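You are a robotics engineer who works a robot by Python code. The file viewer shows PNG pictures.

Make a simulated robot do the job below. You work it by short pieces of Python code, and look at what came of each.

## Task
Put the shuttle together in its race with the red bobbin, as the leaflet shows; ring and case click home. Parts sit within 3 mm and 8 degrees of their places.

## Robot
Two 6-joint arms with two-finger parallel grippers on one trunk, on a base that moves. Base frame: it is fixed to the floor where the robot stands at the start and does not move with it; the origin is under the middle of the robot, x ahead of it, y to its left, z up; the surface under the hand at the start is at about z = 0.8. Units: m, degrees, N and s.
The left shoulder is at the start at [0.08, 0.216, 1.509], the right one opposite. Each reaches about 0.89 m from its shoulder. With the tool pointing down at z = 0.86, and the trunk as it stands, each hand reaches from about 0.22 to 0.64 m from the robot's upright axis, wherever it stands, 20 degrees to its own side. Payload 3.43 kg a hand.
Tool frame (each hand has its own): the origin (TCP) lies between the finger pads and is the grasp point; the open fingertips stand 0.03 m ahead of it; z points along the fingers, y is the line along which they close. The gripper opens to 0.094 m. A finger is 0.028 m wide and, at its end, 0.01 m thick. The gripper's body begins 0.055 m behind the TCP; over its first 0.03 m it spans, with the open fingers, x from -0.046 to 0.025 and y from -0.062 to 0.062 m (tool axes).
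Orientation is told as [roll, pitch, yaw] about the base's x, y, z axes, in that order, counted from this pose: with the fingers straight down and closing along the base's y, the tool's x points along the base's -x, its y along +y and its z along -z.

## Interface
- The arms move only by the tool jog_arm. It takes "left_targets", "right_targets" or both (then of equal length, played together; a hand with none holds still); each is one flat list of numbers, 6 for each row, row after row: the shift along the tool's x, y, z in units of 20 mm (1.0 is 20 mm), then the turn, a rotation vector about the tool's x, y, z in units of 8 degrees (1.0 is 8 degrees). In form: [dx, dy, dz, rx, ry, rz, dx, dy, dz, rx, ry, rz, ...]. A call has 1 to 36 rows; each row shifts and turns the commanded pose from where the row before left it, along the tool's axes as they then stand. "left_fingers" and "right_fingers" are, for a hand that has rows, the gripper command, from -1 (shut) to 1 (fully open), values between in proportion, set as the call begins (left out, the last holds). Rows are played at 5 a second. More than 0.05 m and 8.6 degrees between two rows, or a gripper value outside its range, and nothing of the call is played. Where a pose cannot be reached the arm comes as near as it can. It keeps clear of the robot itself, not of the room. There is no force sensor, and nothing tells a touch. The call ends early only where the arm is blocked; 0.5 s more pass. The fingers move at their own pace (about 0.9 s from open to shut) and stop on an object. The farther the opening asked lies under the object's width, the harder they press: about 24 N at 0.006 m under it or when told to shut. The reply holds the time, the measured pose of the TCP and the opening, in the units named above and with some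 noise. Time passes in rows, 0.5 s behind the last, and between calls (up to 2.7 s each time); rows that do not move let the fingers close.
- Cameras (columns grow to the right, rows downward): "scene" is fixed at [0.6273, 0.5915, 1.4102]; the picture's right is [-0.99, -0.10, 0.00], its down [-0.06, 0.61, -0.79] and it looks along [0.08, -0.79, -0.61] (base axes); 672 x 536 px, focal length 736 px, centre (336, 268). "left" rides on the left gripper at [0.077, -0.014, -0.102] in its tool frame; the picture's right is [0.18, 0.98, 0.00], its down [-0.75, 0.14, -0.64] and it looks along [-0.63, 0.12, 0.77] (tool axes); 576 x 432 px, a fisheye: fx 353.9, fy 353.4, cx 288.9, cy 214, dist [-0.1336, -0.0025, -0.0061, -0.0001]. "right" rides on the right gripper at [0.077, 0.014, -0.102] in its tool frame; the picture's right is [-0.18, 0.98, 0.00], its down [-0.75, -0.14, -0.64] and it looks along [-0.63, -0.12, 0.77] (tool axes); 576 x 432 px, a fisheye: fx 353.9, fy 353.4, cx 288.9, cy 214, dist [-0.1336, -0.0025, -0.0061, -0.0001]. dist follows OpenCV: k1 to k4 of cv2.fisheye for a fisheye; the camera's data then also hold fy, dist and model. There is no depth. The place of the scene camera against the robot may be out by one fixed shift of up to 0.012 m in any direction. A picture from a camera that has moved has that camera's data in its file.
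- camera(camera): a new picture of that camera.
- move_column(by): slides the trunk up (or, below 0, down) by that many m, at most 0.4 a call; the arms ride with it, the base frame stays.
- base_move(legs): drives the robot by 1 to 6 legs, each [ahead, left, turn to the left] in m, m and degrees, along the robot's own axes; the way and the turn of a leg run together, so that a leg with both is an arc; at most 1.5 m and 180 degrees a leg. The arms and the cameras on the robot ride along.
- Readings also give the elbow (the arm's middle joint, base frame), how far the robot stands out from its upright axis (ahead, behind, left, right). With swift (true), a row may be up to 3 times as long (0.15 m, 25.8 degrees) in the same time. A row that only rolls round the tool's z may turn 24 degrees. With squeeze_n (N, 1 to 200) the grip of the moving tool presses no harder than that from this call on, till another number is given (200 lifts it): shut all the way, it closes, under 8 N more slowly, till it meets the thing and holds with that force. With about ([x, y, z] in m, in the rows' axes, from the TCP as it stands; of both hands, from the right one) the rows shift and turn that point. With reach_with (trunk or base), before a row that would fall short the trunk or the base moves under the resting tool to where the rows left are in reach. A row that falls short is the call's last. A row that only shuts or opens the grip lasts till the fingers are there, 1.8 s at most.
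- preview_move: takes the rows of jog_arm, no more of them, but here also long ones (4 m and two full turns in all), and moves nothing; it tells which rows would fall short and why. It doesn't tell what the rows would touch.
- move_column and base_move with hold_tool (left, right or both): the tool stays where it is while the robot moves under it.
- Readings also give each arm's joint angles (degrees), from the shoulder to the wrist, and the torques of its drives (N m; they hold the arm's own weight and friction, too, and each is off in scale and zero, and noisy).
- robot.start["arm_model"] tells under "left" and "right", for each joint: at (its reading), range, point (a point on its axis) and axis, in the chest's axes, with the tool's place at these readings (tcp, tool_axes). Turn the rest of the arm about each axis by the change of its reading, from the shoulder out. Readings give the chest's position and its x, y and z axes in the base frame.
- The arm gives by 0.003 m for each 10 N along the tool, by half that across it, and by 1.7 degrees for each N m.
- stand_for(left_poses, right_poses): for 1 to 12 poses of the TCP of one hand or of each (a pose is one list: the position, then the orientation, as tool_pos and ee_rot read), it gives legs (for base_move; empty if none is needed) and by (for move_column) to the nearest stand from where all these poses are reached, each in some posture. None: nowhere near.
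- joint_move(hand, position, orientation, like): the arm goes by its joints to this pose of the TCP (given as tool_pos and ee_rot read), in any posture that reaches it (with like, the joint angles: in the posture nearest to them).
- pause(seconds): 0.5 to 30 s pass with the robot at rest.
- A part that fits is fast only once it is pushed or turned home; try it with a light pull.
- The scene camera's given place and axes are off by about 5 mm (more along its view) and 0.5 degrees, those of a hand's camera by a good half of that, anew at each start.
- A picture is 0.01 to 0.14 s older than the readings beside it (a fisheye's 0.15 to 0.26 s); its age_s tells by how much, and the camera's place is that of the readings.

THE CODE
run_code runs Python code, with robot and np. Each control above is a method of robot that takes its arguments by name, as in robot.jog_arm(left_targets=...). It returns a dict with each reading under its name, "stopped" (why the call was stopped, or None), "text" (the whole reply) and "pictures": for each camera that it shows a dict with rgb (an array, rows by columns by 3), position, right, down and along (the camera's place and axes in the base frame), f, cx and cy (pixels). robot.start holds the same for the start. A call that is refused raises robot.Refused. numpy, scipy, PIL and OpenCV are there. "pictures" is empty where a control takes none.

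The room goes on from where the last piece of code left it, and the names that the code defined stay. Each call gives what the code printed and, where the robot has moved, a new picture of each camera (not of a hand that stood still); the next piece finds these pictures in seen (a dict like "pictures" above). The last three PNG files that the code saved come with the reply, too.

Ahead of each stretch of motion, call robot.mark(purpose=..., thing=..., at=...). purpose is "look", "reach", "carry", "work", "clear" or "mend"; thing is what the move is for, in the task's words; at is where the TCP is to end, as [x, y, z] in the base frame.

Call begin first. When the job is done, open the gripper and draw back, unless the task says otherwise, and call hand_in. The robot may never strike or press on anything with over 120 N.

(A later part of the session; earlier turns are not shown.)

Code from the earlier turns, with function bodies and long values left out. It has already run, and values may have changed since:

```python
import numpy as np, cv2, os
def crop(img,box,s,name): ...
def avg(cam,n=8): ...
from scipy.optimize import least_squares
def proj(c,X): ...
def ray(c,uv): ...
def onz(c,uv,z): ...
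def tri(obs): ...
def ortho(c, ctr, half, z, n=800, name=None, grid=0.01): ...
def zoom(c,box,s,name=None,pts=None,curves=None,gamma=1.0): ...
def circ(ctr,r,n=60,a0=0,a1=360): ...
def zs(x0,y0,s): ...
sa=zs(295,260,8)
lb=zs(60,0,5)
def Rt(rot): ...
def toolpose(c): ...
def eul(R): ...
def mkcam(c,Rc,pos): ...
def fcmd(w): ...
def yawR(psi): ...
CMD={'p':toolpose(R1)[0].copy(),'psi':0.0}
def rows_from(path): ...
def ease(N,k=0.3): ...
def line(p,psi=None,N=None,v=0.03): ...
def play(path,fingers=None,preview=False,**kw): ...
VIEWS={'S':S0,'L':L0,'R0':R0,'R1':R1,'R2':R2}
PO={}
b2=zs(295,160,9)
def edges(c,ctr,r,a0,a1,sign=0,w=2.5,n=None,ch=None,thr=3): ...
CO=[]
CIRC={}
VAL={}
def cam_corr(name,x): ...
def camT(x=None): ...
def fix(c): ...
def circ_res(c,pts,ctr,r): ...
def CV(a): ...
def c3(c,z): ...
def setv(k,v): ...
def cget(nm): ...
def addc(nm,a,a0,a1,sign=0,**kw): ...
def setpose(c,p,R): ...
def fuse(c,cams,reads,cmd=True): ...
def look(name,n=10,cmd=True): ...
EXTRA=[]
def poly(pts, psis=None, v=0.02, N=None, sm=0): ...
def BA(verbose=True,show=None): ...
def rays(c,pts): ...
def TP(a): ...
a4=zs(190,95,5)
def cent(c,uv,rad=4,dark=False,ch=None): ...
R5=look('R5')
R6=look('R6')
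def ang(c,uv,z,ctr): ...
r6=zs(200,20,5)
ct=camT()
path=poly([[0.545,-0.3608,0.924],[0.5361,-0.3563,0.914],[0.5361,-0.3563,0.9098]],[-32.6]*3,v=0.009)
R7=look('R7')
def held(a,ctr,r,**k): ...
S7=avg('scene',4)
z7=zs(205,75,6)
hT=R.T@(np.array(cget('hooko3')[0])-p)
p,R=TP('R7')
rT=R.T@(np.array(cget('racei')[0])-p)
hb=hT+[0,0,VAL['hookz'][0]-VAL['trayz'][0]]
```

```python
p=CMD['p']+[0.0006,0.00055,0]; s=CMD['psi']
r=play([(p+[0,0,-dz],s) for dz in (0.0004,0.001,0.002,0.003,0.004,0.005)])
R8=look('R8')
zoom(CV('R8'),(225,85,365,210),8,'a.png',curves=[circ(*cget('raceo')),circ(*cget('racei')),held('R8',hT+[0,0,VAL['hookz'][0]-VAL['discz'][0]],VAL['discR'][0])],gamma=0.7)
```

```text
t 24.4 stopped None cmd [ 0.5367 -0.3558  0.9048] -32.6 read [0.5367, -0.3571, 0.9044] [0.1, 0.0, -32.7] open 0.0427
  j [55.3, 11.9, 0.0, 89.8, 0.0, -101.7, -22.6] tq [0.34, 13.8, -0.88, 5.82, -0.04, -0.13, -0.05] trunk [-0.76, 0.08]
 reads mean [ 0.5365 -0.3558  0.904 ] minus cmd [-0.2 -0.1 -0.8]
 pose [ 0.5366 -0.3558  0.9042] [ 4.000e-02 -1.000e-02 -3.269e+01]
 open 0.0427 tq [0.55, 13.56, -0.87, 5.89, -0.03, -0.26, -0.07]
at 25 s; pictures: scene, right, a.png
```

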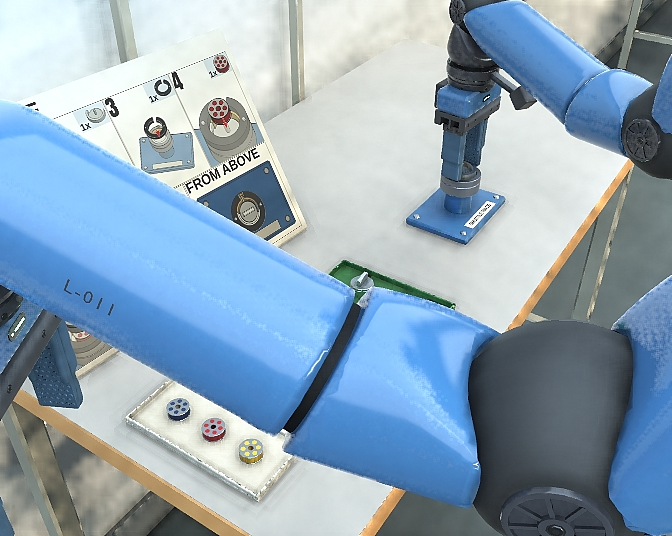

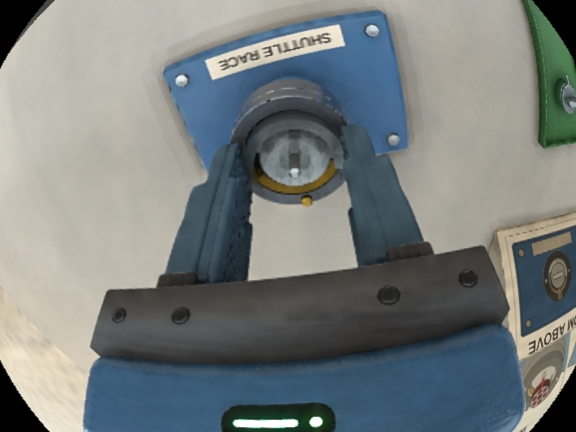

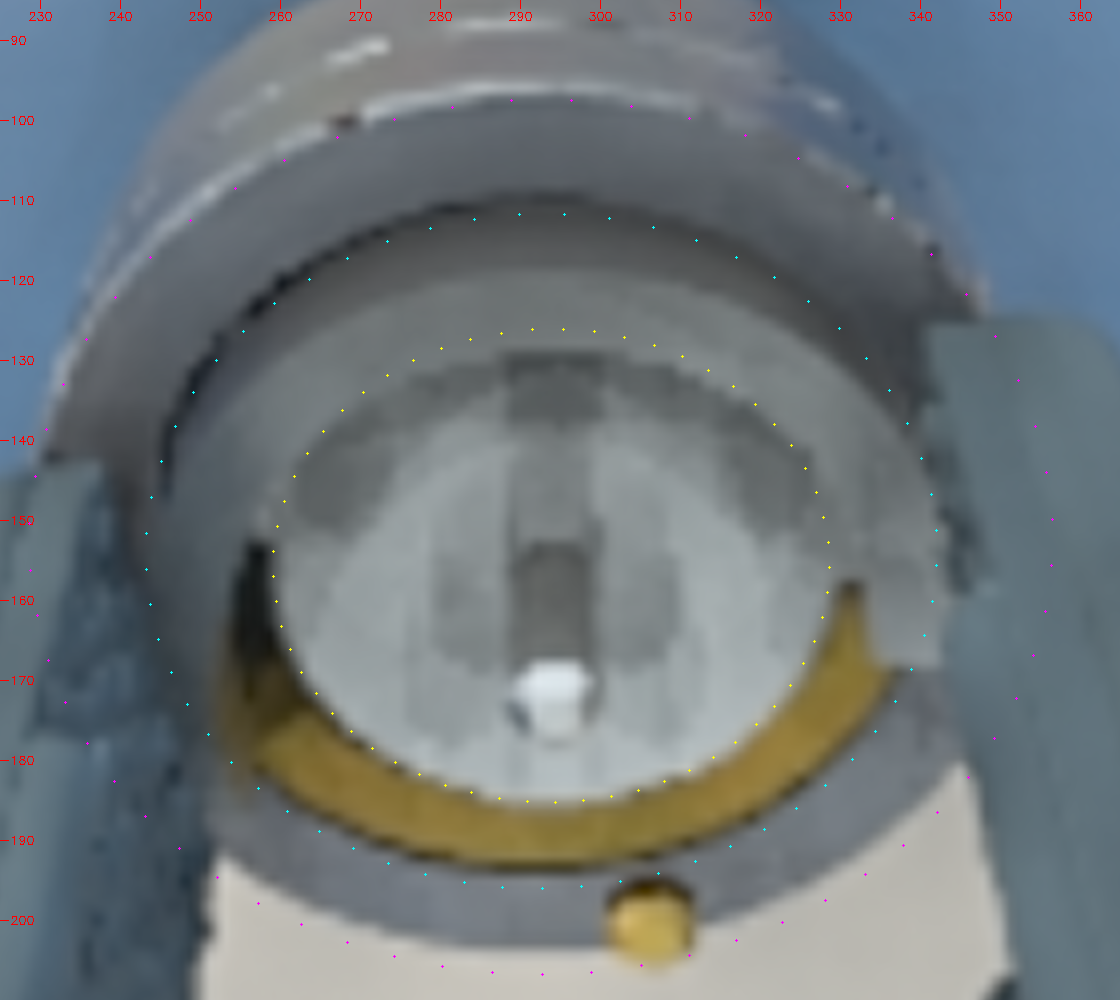

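```python
def racefit(a,arcs,screws=('sc1','sc2','sc3')):
    for k in screws: PO[k][a]=cent(VIEWS[a],cent(VIEWS[a],proj(CV(a),VAL[k]),8),6)
    for it in range(2):
        CO[:]=[c for c in CO if not (c[1]==a and c[0] in [q[0] for q in arcs])]
        if it==0: BA(False)
        for q in arcs: addc(q[0],a,q[1],q[2],q[3],w=3-it*0.8,ch=q[4] if len(q)>4 else None)
        sd=BA(it==1,show=['camR','fing','racec','racez','raceRi','raceRo','pin','v'+a])
PO['pin']['R8']=(306.3,200.7)
racefit('R8',[('racei',140,220,1),('raceo',-80,-42,1),('raceo',-15,22,1),('drvo',-70,15,1,[-1,0,1])])
p,R=TP('R5'); hT=R.T@(np.array(cget('hooko3')[0])-p); print('hook top in tool',(hT*1000).round(2))
for a in ('R7','R8'):
    p,R=TP(a); rT=R.T@(np.array(cget('racei')[0])-p); print('race top in tool',(rT*1000).round(2),'world shift',(R@(rT-hT)*1000).round(2),p.round(4))
```

```text
big post R1 [-0.4 -1.1]
  fing 0.094 1 -1 [-0.3 -1.6]
  circ raceo R0 7 0.19 0.52
cost 81.1 1380
camR [ 2.58 -2.09 -0.03 -1.51 -0.98 -3.99] +- [0.59 0.33 0.88 1.62 2.27 1.68]
fing [13.66 29.96  0.63  0.11] +- [0.16 0.49 0.24 0.29]
racec [ 536.09 -355.83] +- [0.49 0.45]
racez [870.19] +- [1.12]
raceRi [22.2] +- [0.11]
raceRo [28.88] +- [0.13]
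pin [ 558.68 -367.56  873.24] +- [0.68 0.59 1.32]
vR8 [ 0.5  -0.35  0.74 -0.11 -0.3   0.  ] +- [0.33 0.31 0.36 0.97 0.97 0.96]
hook top in tool [ 0.12  0.23 26.6 ]
race top in tool [-0.15  1.02 38.93] world shift [  0.67   0.53 -12.33] [ 0.5354 -0.3566  0.9091]
race top in tool [ 1.01 -0.27 34.79] world shift [-1.01  0.07 -8.19] [ 0.537  -0.3562  0.905 ]
at 25 s; pictures: none, as the robot has not moved
```

```python
p=CMD['p']+[-0.0007,0.0,0]; s=CMD['psi']
r=play([(p+[0,0,-dz],s) for dz in (0.0,0.0003,0.001,0.0018,0.0026,0.0033)])
R9=look('R9')
PO['pin']['R9']=cent(R9,proj(CV('R9'),VAL['pin']),7,ch=[1,0,-1]); print(PO['pin']['R9'],cent(R8,(306.3,200.7),7,ch=[1,0,-1]))
racefit('R9',[('raceo',-80,-42,1),('raceo',-15,22,1),('drvo',-70,15,1,[-1,0,1])])
for a in ('R8','R9'):
    p,R=TP(a); rT=R.T@(np.array(cget('racei')[0])-p); print('race top in tool',(rT*1000).round(2),'world shift',(R@(rT-hT)*1000).round(2),p.round(4))
zoom(CV('R9'),(225,85,365,210),8,'a.png',curves=[circ(*cget('raceo')),circ(*cget('racei')),held('R9',hT+[0,0,VAL['hookz'][0]-VAL['discz'][0]],VAL['discR'][0])],gamma=0.7)
```

```text
t 26.2 stopped None cmd [ 0.536  -0.3558  0.9015] -32.6 read [0.5369, -0.3578, 0.9014] [0.1, 0.0, -32.7] open 0.0427
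  j [55.4, 11.9, 0.0, 89.2, 0.0, -101.1, -22.7] tq [1.57, 11.13, -0.89, 4.82, -0.56, -0.18, -0.07] trunk [-0.76, 0.08]
 reads mean [ 0.5366 -0.3572  0.9015] minus cmd [ 0.6 -1.4  0. ]
 pose [ 0.5364 -0.3567  0.9015] [  0.08  -0.11 -32.73]
 open 0.0427 tq [0.75, 11.08, -0.8, 4.95, -0.54, -0.18, -0.1]
(np.float64(307.81372601393224), np.float64(205.26139636144876)) (np.float64(305.95401783748764), np.float64(201.36536502066159))
  big post R1 [-0.4 -1.1]
  fing 0.094 1 -1 [-0.3 -1.6]
  circ raceo R0 7 0.2 0.52
cost 84.3 1430
camR [ 2.56 -2.08 -0.04 -1.45 -0.89 -3.96] +- [0.59 0.33 0.88 1.61 2.25 1.66]
fing [13.65 29.96  0.63  0.11] +- [0.16 0.49 0.24 0.29]
racec [ 536.08 -355.89] +- [0.47 0.43]
racez [870.06] +- [1.1]
raceRi [22.21] +- [0.11]
raceRo [28.89] +- [0.12]
pin [ 558.66 -367.66  873.14] +- [0.67 0.57 1.29]
vR9 [ 0.11  0.09  0.15 -0.09  0.15  0.3 ] +- [0.3  0.28 0.34 0.98 0.97 0.97]
race top in tool [ 0.96 -0.27 34.87] world shift [-0.97  0.03 -8.27] [ 0.537  -0.3562  0.9049]
race top in tool [ 0.82  0.31 31.61] world shift [-0.53  0.45 -5.01] [ 0.5365 -0.3566  0.9017]
at 27 s; pictures: scene, right, a.png
```

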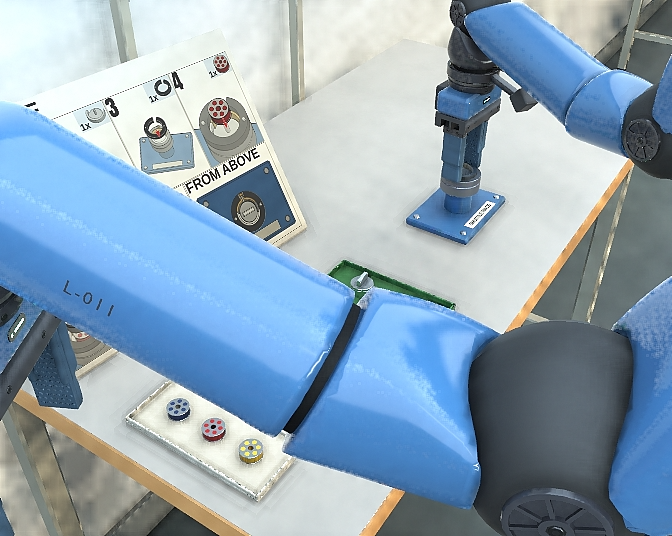

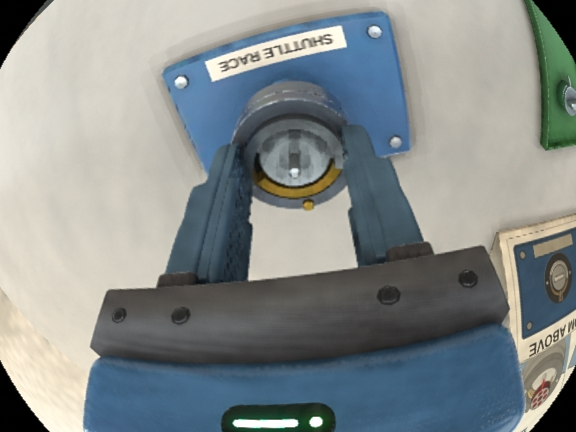

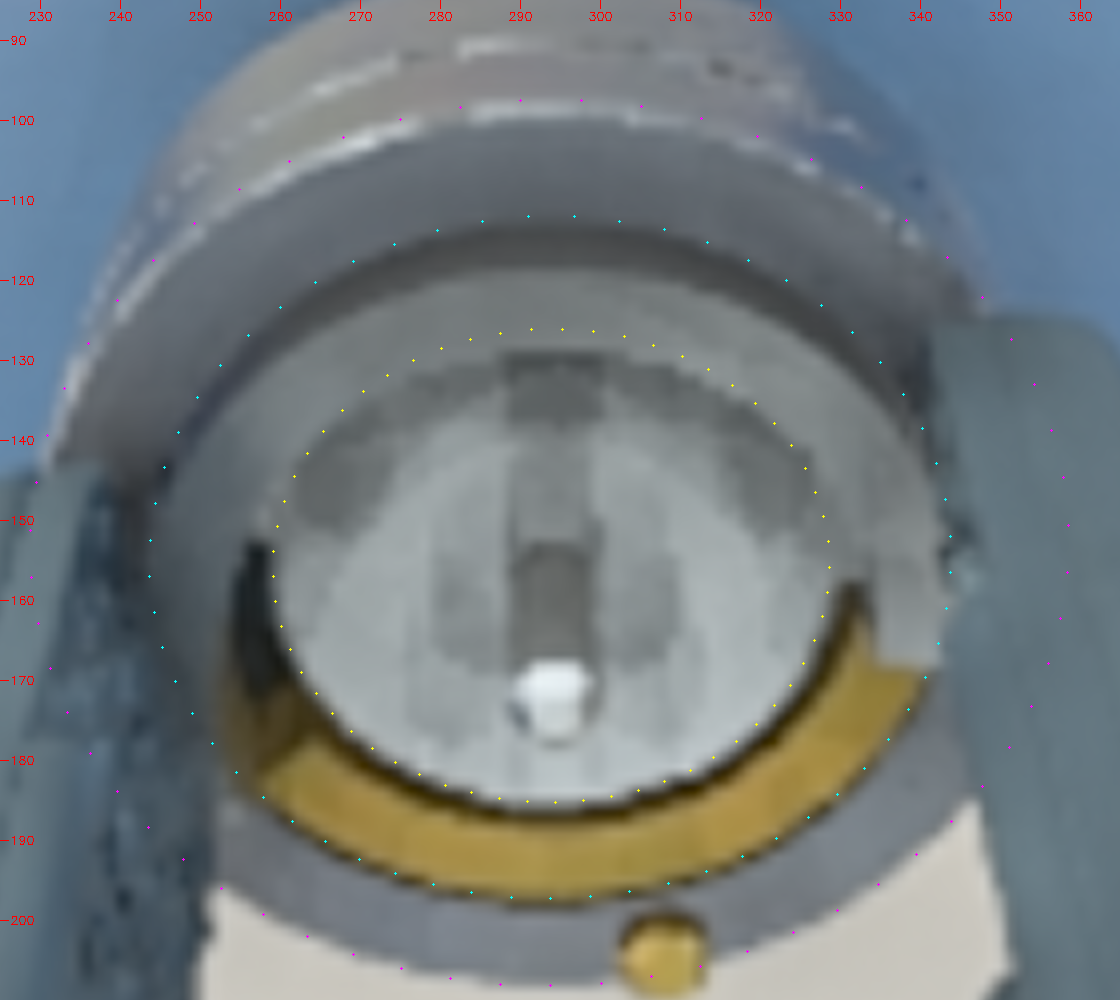

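```python
robot.mark(purpose='clear',thing='shuttle hook',at=[0.536,-0.356,0.935])
r=play([(CMD['p'].copy(),CMD['psi'])],fingers=fcmd(0.072))
R10=look('R10')
zoom(CV('R10'),(215,80,375,220),7,'a.png',curves=[circ(*cget('raceo')),circ(*cget('racei'))],gamma=0.7)
```

```text
t 27.8 stopped None cmd [ 0.536  -0.3558  0.9015] -32.6 read [0.5355, -0.3575, 0.9001] [0.1, 0.0, -32.7] open 0.0715
  j [55.5, 11.8, 0.0, 89.2, 0.0, -100.9, -22.7] tq [0.6, 12.92, -0.77, 6.12, -0.11, -0.21, -0.1] trunk [-0.76, 0.08]
 reads mean [ 0.5355 -0.3568  0.9004] minus cmd [-0.5 -1.  -1.1]
 pose [ 0.5357 -0.3564  0.9008] [ 5.000e-02 -3.000e-02 -3.273e+01]
 open 0.0715 tq [0.45, 13.46, -1.11, 5.61, -0.08, -0.24, -0.05]
at 28 s; pictures: scene, right, a.png
```

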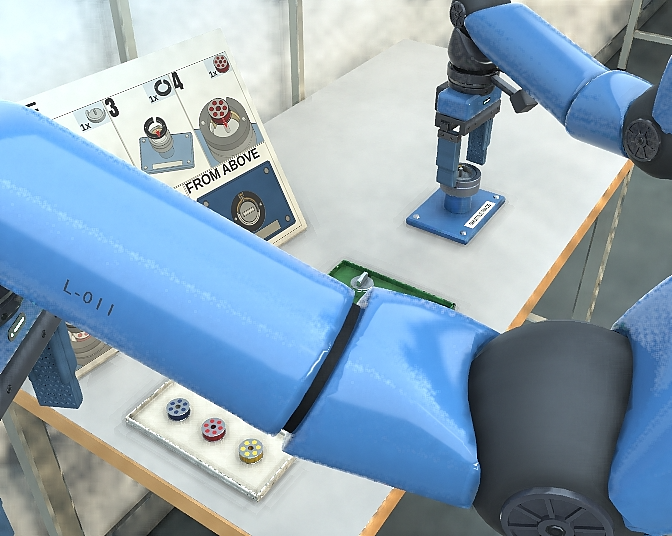

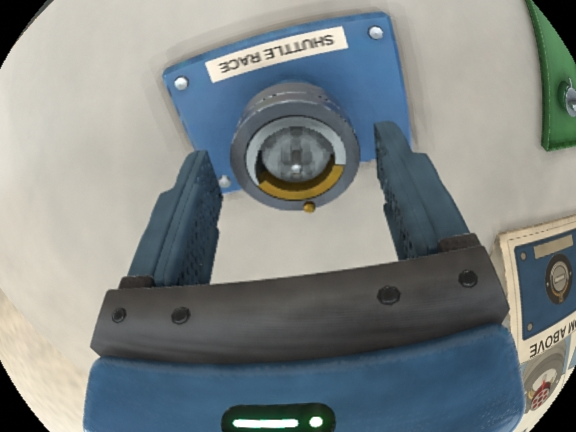

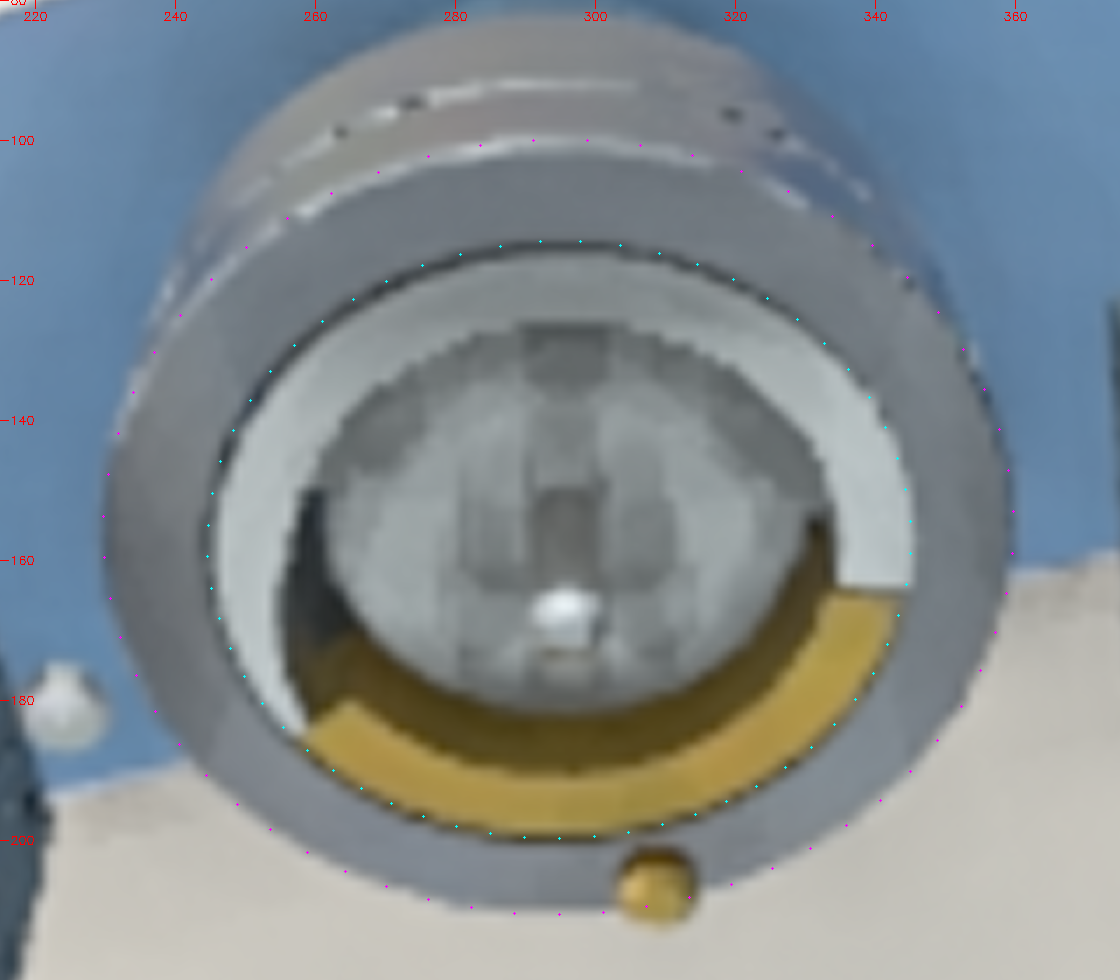

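```python
PO['pin']['R10']=cent(R10,proj(CV('R10'),VAL['pin']),7,ch=[1,0,-1])
racefit('R10',[('raceo',-100,-42,1),('raceo',-15,40,1),('raceo',-130,-105,1,[-1,0,1]),('raceo',55,90,1,[-1,0,1]),('drvo',-85,30,1,[-1,0,1]),('racei',70,180,1)])
c=CV('R10'); p,R=TP('R10'); print(p)
hz=VAL['racez'][0]+0.001; dz=VAL['hookz'][0]-VAL['discz'][0]
e1=edges(c,c3(VAL['racec'],hz),0.0219,50,250,-1,w=2.5); e2=edges(c,c3(VAL['racec'],hz),0.0173,100,245,1,w=2.5); e3=edges(c,c3(VAL['racec'],hz-dz),0.0157,-90,30,-1,w=3)
# same edges in the held view, where the hook's height is known
ct=camT(); ct['rgb']=R7['rgb']
g2=edges(ct,hT,0.0173,-50,50,1,w=2.5)
def fitc(c,pts,z,r=None,c0=None):
    X=np.array([onz(c,q,z) for q in pts])[:,:2]
    f=lambda v:np.linalg.norm(X-v[:2],axis=1)-(v[2] if r is None else r)
    s=least_squares(f,np.r_[X.mean(0) if c0 is None else c0[:2],0.02][:3 if r is None else 2],x_scale=0.001); return s.x,s.fun.std()
for dh in (-0.001,0,0.001,0.002,0.003):
    z=VAL['racez'][0]+dh
    print(dh,[(((x[:2]-VAL['racec'])*1000).round(2),(x[2]*1000).round(2)) for x in (fitc(c,e1,z,c0=VAL['racec'])[0],fitc(c,e2,z,c0=VAL['racec'])[0],fitc(c,e3,z-dz,c0=VAL['racec'])[0])])
z10=zs(215,80,7)
for dh in (0,0.001,0.002):
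  print([ang(c,uv,VAL['racez'][0]+dh,VAL['racec']) for uv in (z10(838,585),z10(912,588),z10(300,737))])
print([ang(c,uv,VAL['racez'][0],VAL['racec']) for uv in (z10(838,593),z10(897,597),z10(306,737),z10(348,702))])
zoom(c,(225,100,365,215),8,'a.png',pts=np.vstack([e1,e2,e3]),gamma=0.7)
S10=avg('scene',4); zoom(S10,(430,145,495,205),13,'b.png',gamma=0.7)
```

```text
big post R1 [-0.4 -1.1]
  big sc3 R10 [ 0.1 -2.4]
  big pin R10 [ 0.9 -0.2]
  fing 0.094 1 -1 [-0.3 -1.7]
  circ raceo R0 7 0.19 0.52
  circ racei R10 20 0.15 0.65
cost 106.8 1527
camR [ 2.62 -2.18 -0.05 -2.18 -1.2  -3.95] +- [0.57 0.32 0.88 1.55 2.14 1.65]
fing [13.65 29.96  0.64  0.11] +- [0.16 0.49 0.24 0.29]
racec [ 535.96 -355.77] +- [0.46 0.41]
racez [870.25] +- [1.09]
raceRi [22.22] +- [0.1]
raceRo [28.88] +- [0.12]
pin [ 558.52 -367.7   873.26] +- [0.66 0.55 1.28]
vR10 [ 0.3  -0.22 -0.34  0.26 -0.04  0.5 ] +- [0.26 0.24 0.28 0.96 0.96 1.  ]
[ 0.53598102 -0.35665161  0.90044037]
-0.001 [(array([ 1.45, -0.73]), np.float64(22.18)), (array([ 2.46, -1.13]), np.float64(18.5)), (array([ 1.62, -0.94]), np.float64(15.32))]
0 [(array([ 0.99, -0.34]), np.float64(22.02)), (array([ 1.99, -0.73]), np.float64(18.36)), (array([ 1.18, -0.56]), np.float64(15.22))]
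0.001 [(array([0.53, 0.06]), np.float64(21.85)), (array([ 1.52, -0.33]), np.float64(18.22)), (array([ 0.74, -0.18]), np.float64(15.11))]
0.002 [(array([0.06, 0.46]), np.float64(21.68)), (array([1.04, 0.07]), np.float64(18.08)), (array([0.29, 0.2 ]), np.float64(15.0))]
0.003 [(array([-0.4 ,  0.86]), np.float64(21.52)), (array([0.57, 0.47]), np.float64(17.94)), (array([-0.15,  0.58]), np.float64(14.89))]
[(np.float64(0.0178), np.float64(40.5)), (np.float64(0.0226), np.float64(41.6)), (np.float64(0.0219), np.float64(-93.8))]
[(np.float64(0.0176), np.float64(42.5)), (np.float64(0.0224), np.float64(43.1)), (np.float64(0.0213), np.float64(-95.1))]
[(np.float64(0.0174), np.float64(44.5)), (np.float64(0.0221), np.float64(44.7)), (np.float64(0.0208), np.float64(-96.5))]
[(np.float64(0.0179), np.float64(38.6)), (np.float64(0.0218), np.float64(39.5)), (np.float64(0.0216), np.float64(-93.2)), (np.float64(0.0176), np.float64(-94.1))]
at 28 s; pictures: a.png, b.png
```

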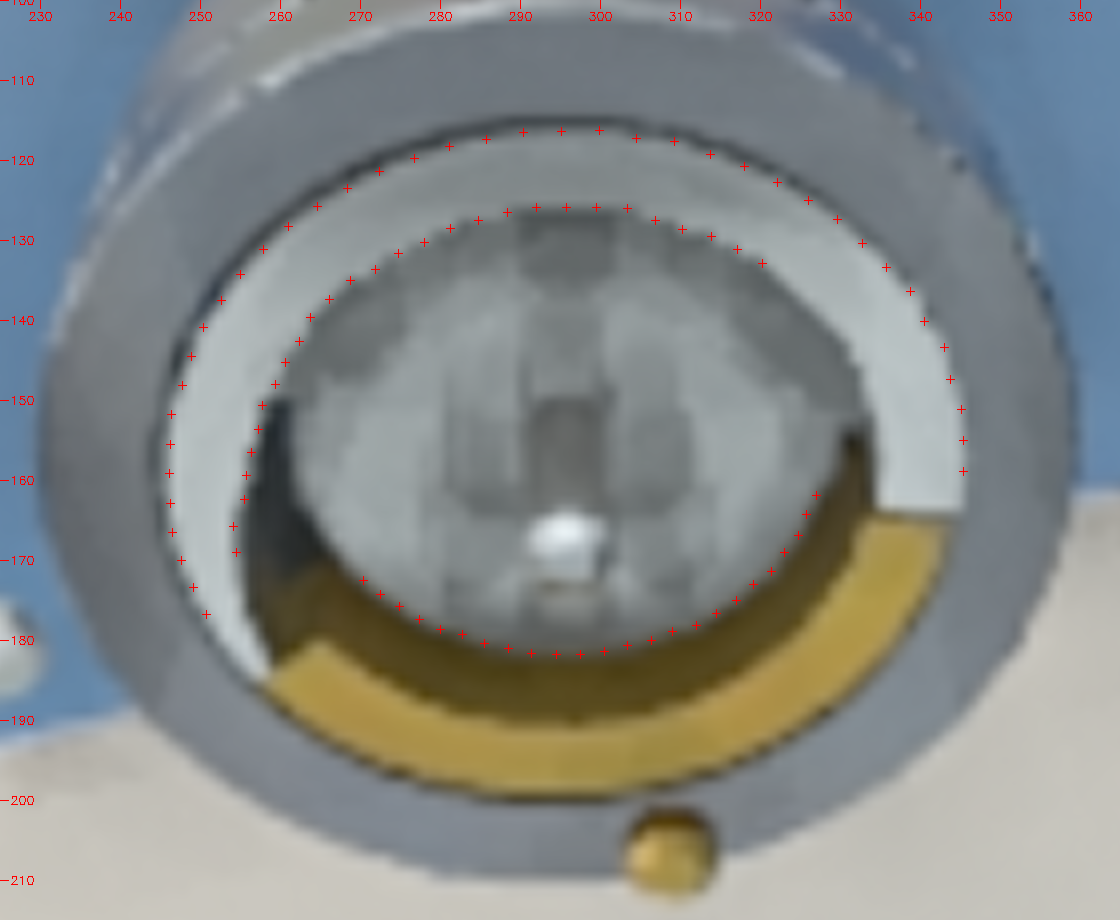

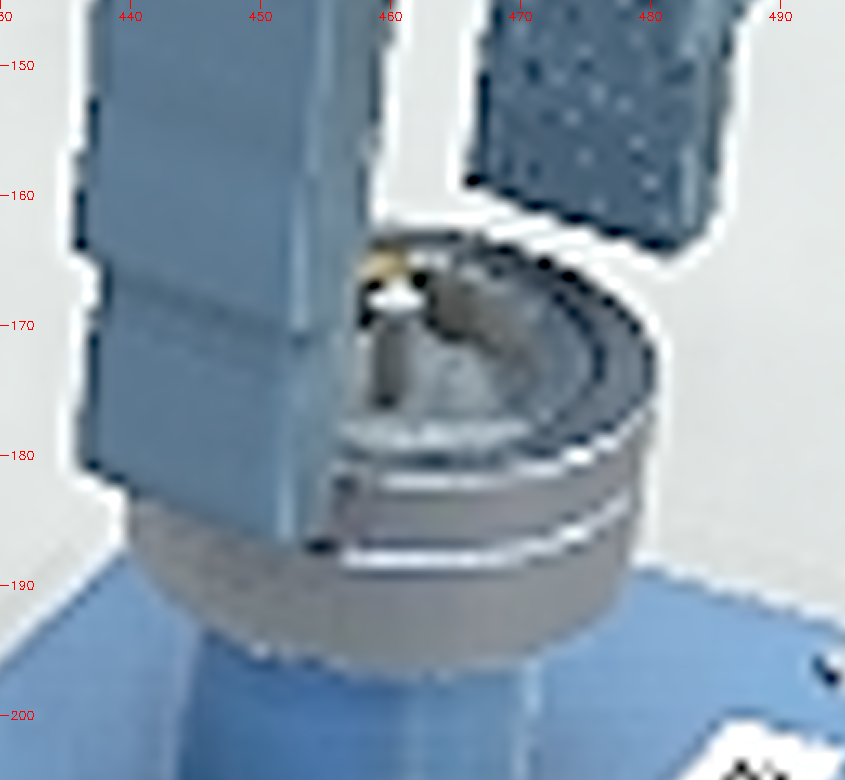

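```python
X,e=tri([(CV('S'),(460.2,167.4)),(CV('R10'),(295.8,168.3))]); print(X,e,'post above rim',X[2]-VAL['racez'][0],'expected',VAL['post'][2]-VAL['hookz'][0])
print(onz(CV('R10'),(295.8,168.3),VAL['racez'][0]+VAL['post'][2]-VAL['hookz'][0])[:2]-VAL['racec'])
for k in ('ringc','ringz','ringRo','ringRi','trayz','stud1','stud2'): print(k,VAL[k].round(4))
d=VAL['stud2']-VAL['stud1']; print('gap dir',np.degrees(np.arctan2(d[1],d[0]))+90)
for uv in (b2(139,453),b2(222,452),b2(146,553),b2(251,534)): print(ang(CV('R2'),uv,VAL['ringz'][0],VAL['ringc']))
# case, from scene and R1
print(tri([(CV('S'),sa(665,229)),(CV('L'),lb(231,203))]))
ortho(CV('R1'),[0.66,-0.14],0.04,0.818,700,'a.png',0.01)
ortho(CV('R10'),[0.66,-0.14],0.04,0.818,700,'b.png',0.01)
ortho(CV('S'),[0.66,-0.14],0.04,0.818,700,'c.png',0.01)
```

```text
[ 0.53703311 -0.35621678  0.8767621 ] [array([0.3, 0.2]), array([0.3, 1.2])] post above rim 0.00650834545542367 expected 0.006365830743992773
[ 0.00059851 -0.00020137]
ringc [ 0.6637 -0.073 ]
ringz [0.8104]
ringRo [0.0289]
ringRi [0.0193]
trayz [0.8029]
stud1 [ 0.6443 -0.0877  0.8114]
stud2 [ 0.683  -0.0586  0.8116]
gap dir 126.93700665507032
(np.float64(0.0282), np.float64(116.6))
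(np.float64(0.0222), np.float64(115.1))
(np.float64(0.0282), np.float64(136.5))
(np.float64(0.0202), np.float64(137.2))
(array([ 0.64131903, -0.13909563,  0.81661876]), [array([-0.1, -0. ]), array([ 0. , -0.1])])
at 28 s; pictures: a.png, b.png, c.png
```

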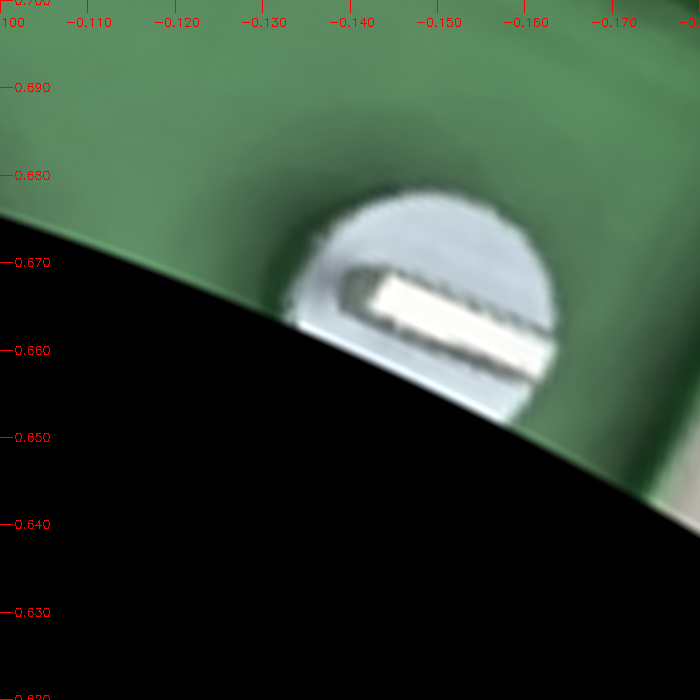

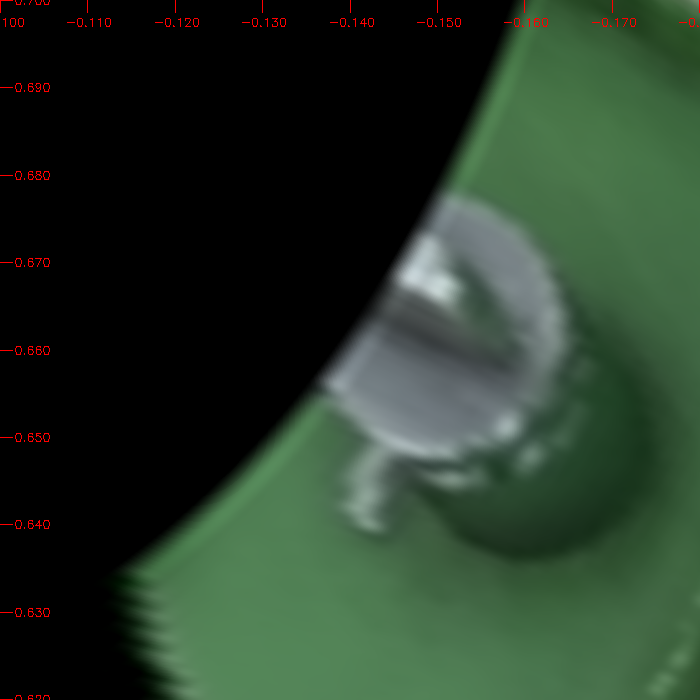

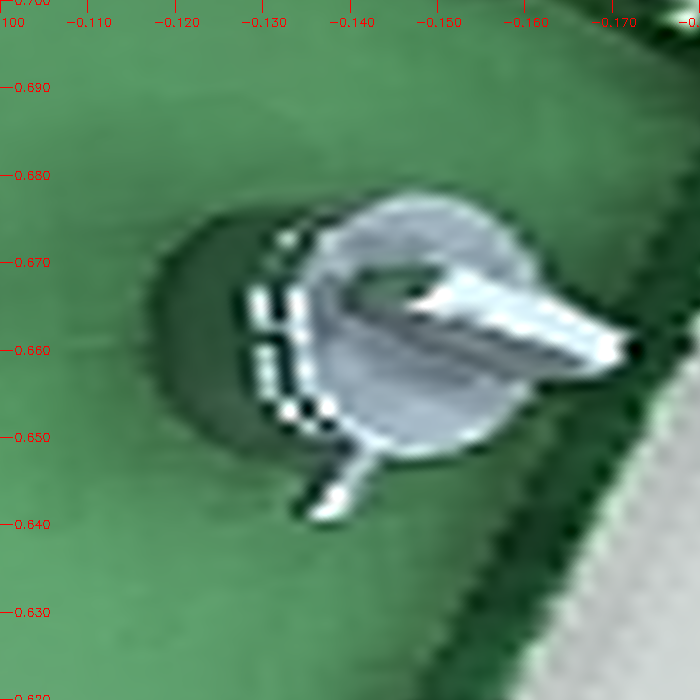

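```python
PO['sc3'].pop('R10',None)
robot.mark(purpose='reach',thing='ring',at=[0.664,-0.073,0.835])
p0=CMD['p'].copy(); g=np.array([0.6637,-0.0727,0.860])
path=poly([p0+[0,0,0.018],p0+[0.008,0.018,0.032],[0.60,-0.22,0.925],[0.655,-0.095,0.888],g],[-32.6,-34,-44,-52,-53],v=0.038)
print(len(path))
r=play(path)
R11=look('R11')
zoom(CV('R11'),(190,60,400,230),5,'a.png',curves=[circ(*cget(k)) for k in ('ringo','ringi','ringb')],gamma=0.7)
```

```text
11
t 31.1 stopped None cmd [ 0.6637 -0.0727  0.86  ] -53.0 read [0.6645, -0.0741, 0.8597] [-0.1, -0.1, -52.7] open 0.0715
  j [10.7, 3.4, 0.0, 92.6, -0.2, -96.0, 42.0] tq [0.91, 9.72, -0.92, 6.28, 0.05, -0.2, -0.11] trunk [-0.76, 0.08]
 reads mean [ 0.6642 -0.0735  0.8603] minus cmd [ 0.5 -0.8  0.3]
 pose [ 0.664  -0.0732  0.8602] [-9.000e-02 -4.000e-02 -5.256e+01]
 open 0.0715 tq [0.72, 9.99, -0.98, 6.04, -0.08, -0.21, -0.1]
at 32 s; pictures: scene, right, a.png
```

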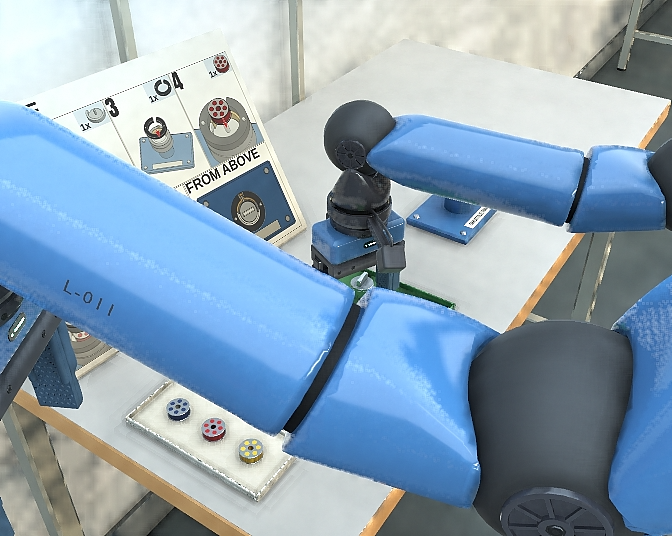

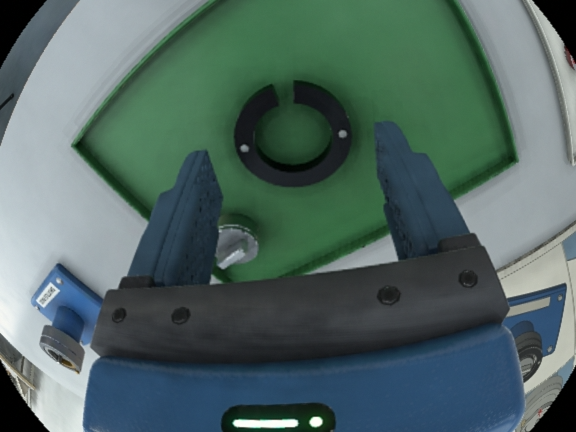

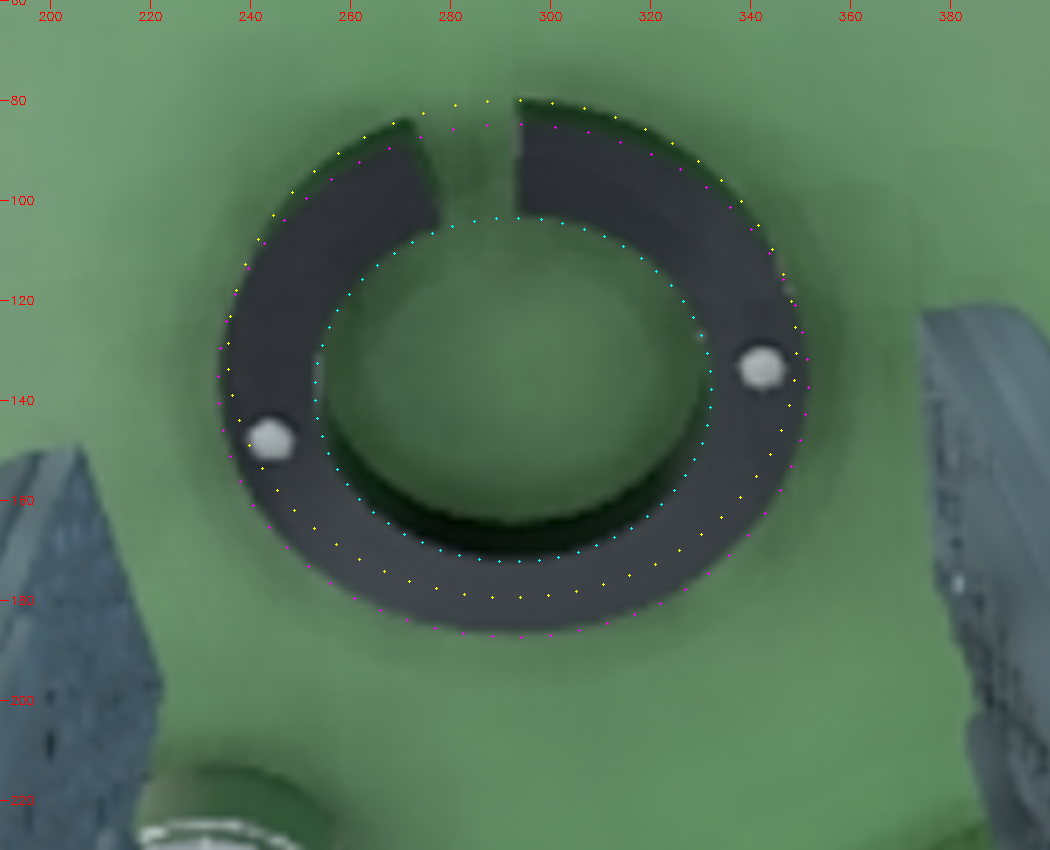

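```python
PO['stud1']['R11']=cent(R11,(244,148),6); PO['stud2']['R11']=cent(R11,(342.3,133.5),6)
addc('ringo','R11',-130,25,1,ch=[-1,2,-1],thr=1.5); addc('ringb','R11',70,110,1,ch=[0,1,0]); addc('ringb','R11',143,185,1,ch=[0,1,0]); addc('ringi','R11',60,110,-1,ch=[0,1,0]); addc('ringi','R11',143,195,-1,ch=[0,1,0]); addc('ringbi','R11',-100,0,-1,ch=[0,1,0]); addc('ringi','R11',-100,-10,1)
sd=BA(show=['camR','fing','ringc','ringz','trayz','ringRo','ringRi','racec','racez','vR11'])
p,R=TP('R11'); print('p-cmd',((p-CMD['p'])*1000).round(2),(R.T@(np.array(cget('ringo')[0])-p)*1000).round(2))
zoom(CV('R11'),(25,255,110,385),8,'a.png',curves=[circ(*cget('raceo'))],gamma=0.8)
```

```text
big post R1 [-0.4 -1.1]
  big pin R10 [ 0.9 -0.2]
  fing 0.094 1 -1 [-0.2 -1.7]
  circ raceo R0 7 0.18 0.52
  circ racei R10 20 0.13 0.65
cost 107.9 1646
camR [ 2.56 -2.21 -0.02 -2.24 -0.96 -4.02] +- [0.51 0.3  0.85 1.49 2.03 1.52]
fing [13.65 29.96  0.62  0.11] +- [0.16 0.49 0.23 0.29]
ringc [663.64 -73.03] +- [0.27 0.32]
ringz [810.29] +- [0.86]
trayz [802.74] +- [0.86]
ringRo [28.9] +- [0.08]
ringRi [19.38] +- [0.06]
racec [ 535.97 -355.79] +- [0.45 0.4 ]
racez [870.2] +- [1.05]
vR11 [ 0.03 -0.11  0.14  0.01 -0.02 -0.01] +- [0.33 0.29 0.36 0.99 0.99 1.  ]
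p-cmd [ 0.34 -0.64  0.34] [ 0.53 -0.06 50.05]
at 32 s; pictures: a.png
```

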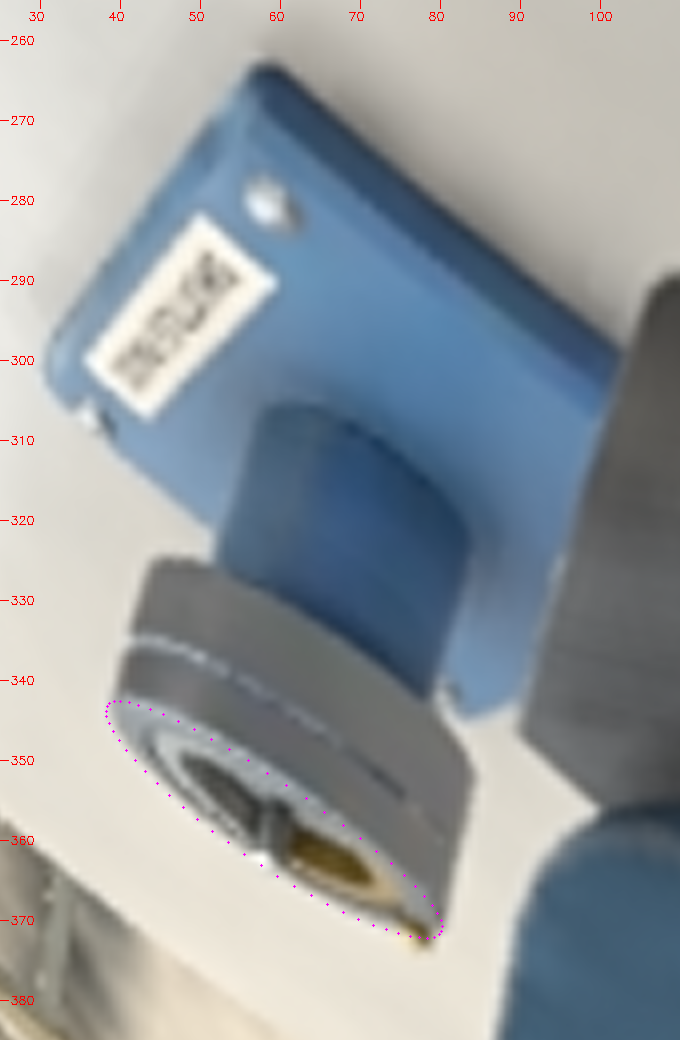

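```python
r=play(line([0.6634,-0.0724,0.8348],-53.3,v=0.009))
R12=look('R12')
for k in ('stud1','stud2'):
    q=proj(CV('R12'),VAL[k]); PO[k]['R12']=cent(R12,q,7); print(q,PO[k]['R12'])
zoom(CV('R12'),(190,80,400,240),5,'a.png',curves=[circ(*cget(k)) for k in ('ringo','ringi','ringb')],gamma=0.7)
```

```text
t 32.9 stopped None cmd [ 0.6634 -0.0724  0.8348] -53.3 read [0.6632, -0.0743, 0.8352] [-0.1, -0.1, -53.0] open 0.0715
  j [10.6, 3.4, 0.0, 88.1, -0.1, -91.4, 42.5] tq [0.26, 10.9, -0.89, 5.55, -0.02, -0.09, -0.01] trunk [-0.76, 0.08]
 reads mean [ 0.6636 -0.0733  0.8345] minus cmd [ 0.2 -0.9 -0.3]
 pose [ 0.6636 -0.073   0.8346] [ -0.07  -0.12 -53.06]
 open 0.0715 tq [0.42, 10.29, -0.79, 5.86, -0.08, -0.26, -0.04]
[238.56918283 178.02014142] (np.float64(239.04833315119208), np.float64(179.87884386590784))
[350.5536927  161.31222447] (np.float64(350.5730793562965), np.float64(163.16142206892252))
at 33 s; pictures: scene, right, a.png
```

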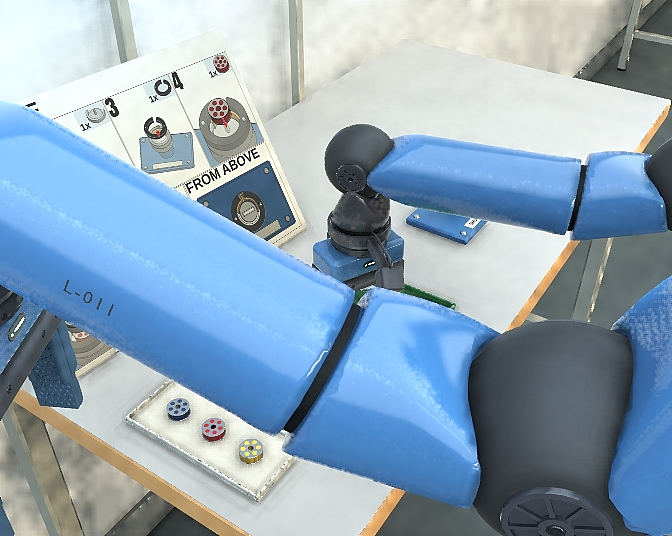

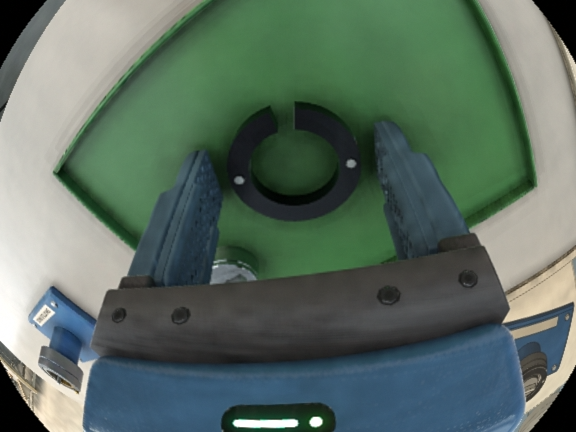

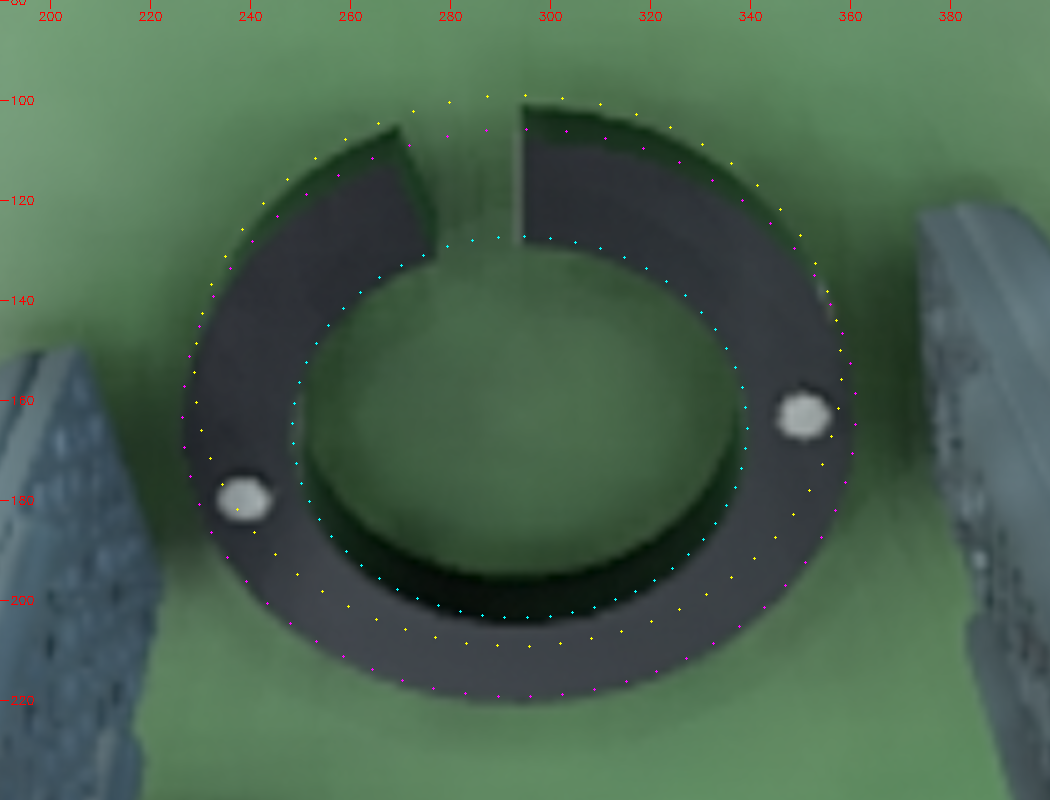

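```python
addc('ringo','R12',-130,25,1,ch=[-1,2,-1],thr=1.5,w=3.5); addc('ringb','R12',70,110,1,ch=[0,1,0],w=3.5); addc('ringb','R12',143,185,1,ch=[0,1,0],w=3.5); addc('ringbi','R12',-100,0,-1,ch=[0,1,0],w=3.5); addc('ringi','R12',-100,-10,1,w=3.5)
r=play([(CMD['p'].copy(),CMD['psi'])],fingers=-1,squeeze_n=45)
R13=look('R13')
for k in ('stud1','stud2'):
    print(PO[k]['R12'],cent(R13,PO[k]['R12'],7))
sd=BA(show=['camR','fing','ringc','ringz','trayz','vR12'])
p,R=TP('R12'); print((R.T@(np.array(cget('ringo')[0])-p)*1000).round(2))
```

```text
t 34.5 stopped None cmd [ 0.6634 -0.0724  0.8348] -53.3 read [0.6635, -0.0743, 0.8351] [-0.1, -0.1, -53.0] open 0.0568
  j [10.6, 3.4, 0.0, 88.0, -0.1, -91.4, 42.5] tq [0.31, 9.85, -0.85, 5.74, -0.04, -0.22, -0.06] trunk [-0.76, 0.08]
 reads mean [ 0.6637 -0.0735  0.8344] minus cmd [ 0.3 -1.1 -0.4]
 pose [ 0.6636 -0.0731  0.8346] [ -0.07  -0.11 -53.05]
 open 0.0568 tq [0.42, 9.84, -0.97, 5.61, -0.04, -0.2, -0.05]
(np.float64(239.04833315119208), np.float64(179.87884386590784)) (np.float64(239.63786349191437), np.float64(179.59179017237997))
(np.float64(350.5730793562965), np.float64(163.16142206892252)) (np.float64(350.14398911178506), np.float64(162.9524528927924))
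  big post R1 [-0.4 -1. ]
  big pin R10 [ 0.9 -0.2]
  fing 0.094 1 -1 [-0.3 -1.7]
  circ raceo R0 7 0.18 0.52
  circ racei R10 20 0.13 0.65
  circ ringb R12 8 -0.26 0.68
cost 120.6 1759
camR [ 2.67 -2.16 -0.23 -2.37 -0.85 -3.57] +- [0.49 0.29 0.84 1.44 1.94 1.48]
fing [13.66 29.97  0.68  0.13] +- [0.16 0.49 0.22 0.29]
ringc [663.73 -73.05] +- [0.25 0.3 ]
ringz [810.5] +- [0.84]
trayz [802.9] +- [0.84]
vR12 [-0.33  0.59 -0.04  0.15 -0.02 -0.01] +- [0.29 0.28 0.29 0.99 0.99 0.99]
[-0.74  0.05 24.04]
at 35 s; pictures: scene, right
```

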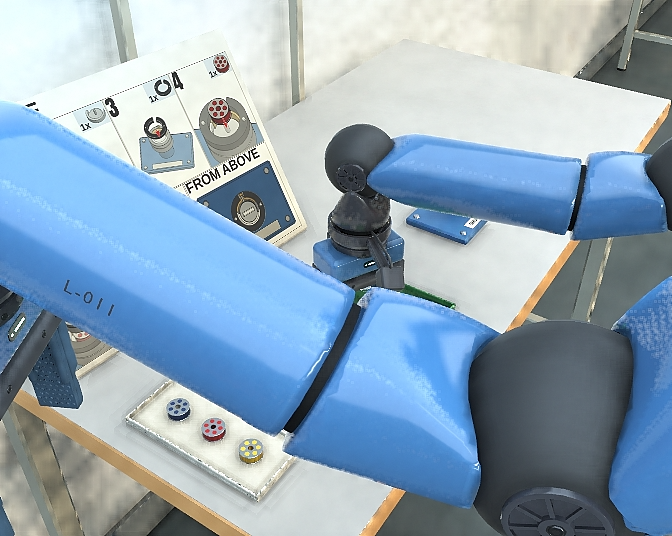

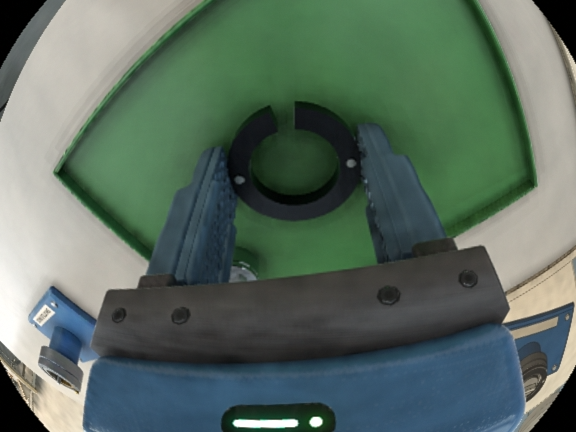

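```python
rgT=R.T@(np.array(cget('ringo')[0])-p)
robot.mark(purpose='carry',thing='ring',at=[0.537,-0.356,0.902])
p0=CMD['p'].copy(); g=np.array([0.5367,-0.3556,0.9135])
path=poly([p0+[0,0,0.022],p0+[-0.006,-0.015,0.052],[0.615,-0.19,0.925],[0.548,-0.333,0.932],[0.538,-0.353,0.924],g],[-56,-70,-125,-190,-204,-207.5],v=0.035)
print(len(path)); play(path,preview=True)
r=play(path)
R14=look('R14')
zoom(CV('R14'),(200,65,390,235),5.5,'a.png',curves=[circ(*cget('raceo')),circ(*cget('racei')),circ(VAL['pin'],0.0023),held('R14',rgT,VAL['ringRo'][0])],gamma=0.7)
```

```text
22
every row is in reach
t 40.0 stopped None cmd [ 0.5367 -0.3556  0.9135] -207.5 read [0.5381, -0.3574, 0.9139] [-0.1, -0.1, 152.5] open 0.0568
  j [55.4, 12.3, 0.0, 90.9, 0.0, -103.3, 152.2] tq [-0.01, 13.17, -0.86, 6.23, -0.08, -0.29, 0.0] trunk [-0.76, 0.08]
 reads mean [ 0.5377 -0.3564  0.9142] minus cmd [ 1.  -0.8  0.7]
 pose [ 0.5374 -0.3561  0.914 ] [-9.0000e-02 -2.3000e-01  1.5254e+02]
 open 0.0568 tq [0.5, 13.54, -0.79, 5.88, -0.06, -0.2, -0.04]
at 41 s; pictures: scene, right, a.png
```

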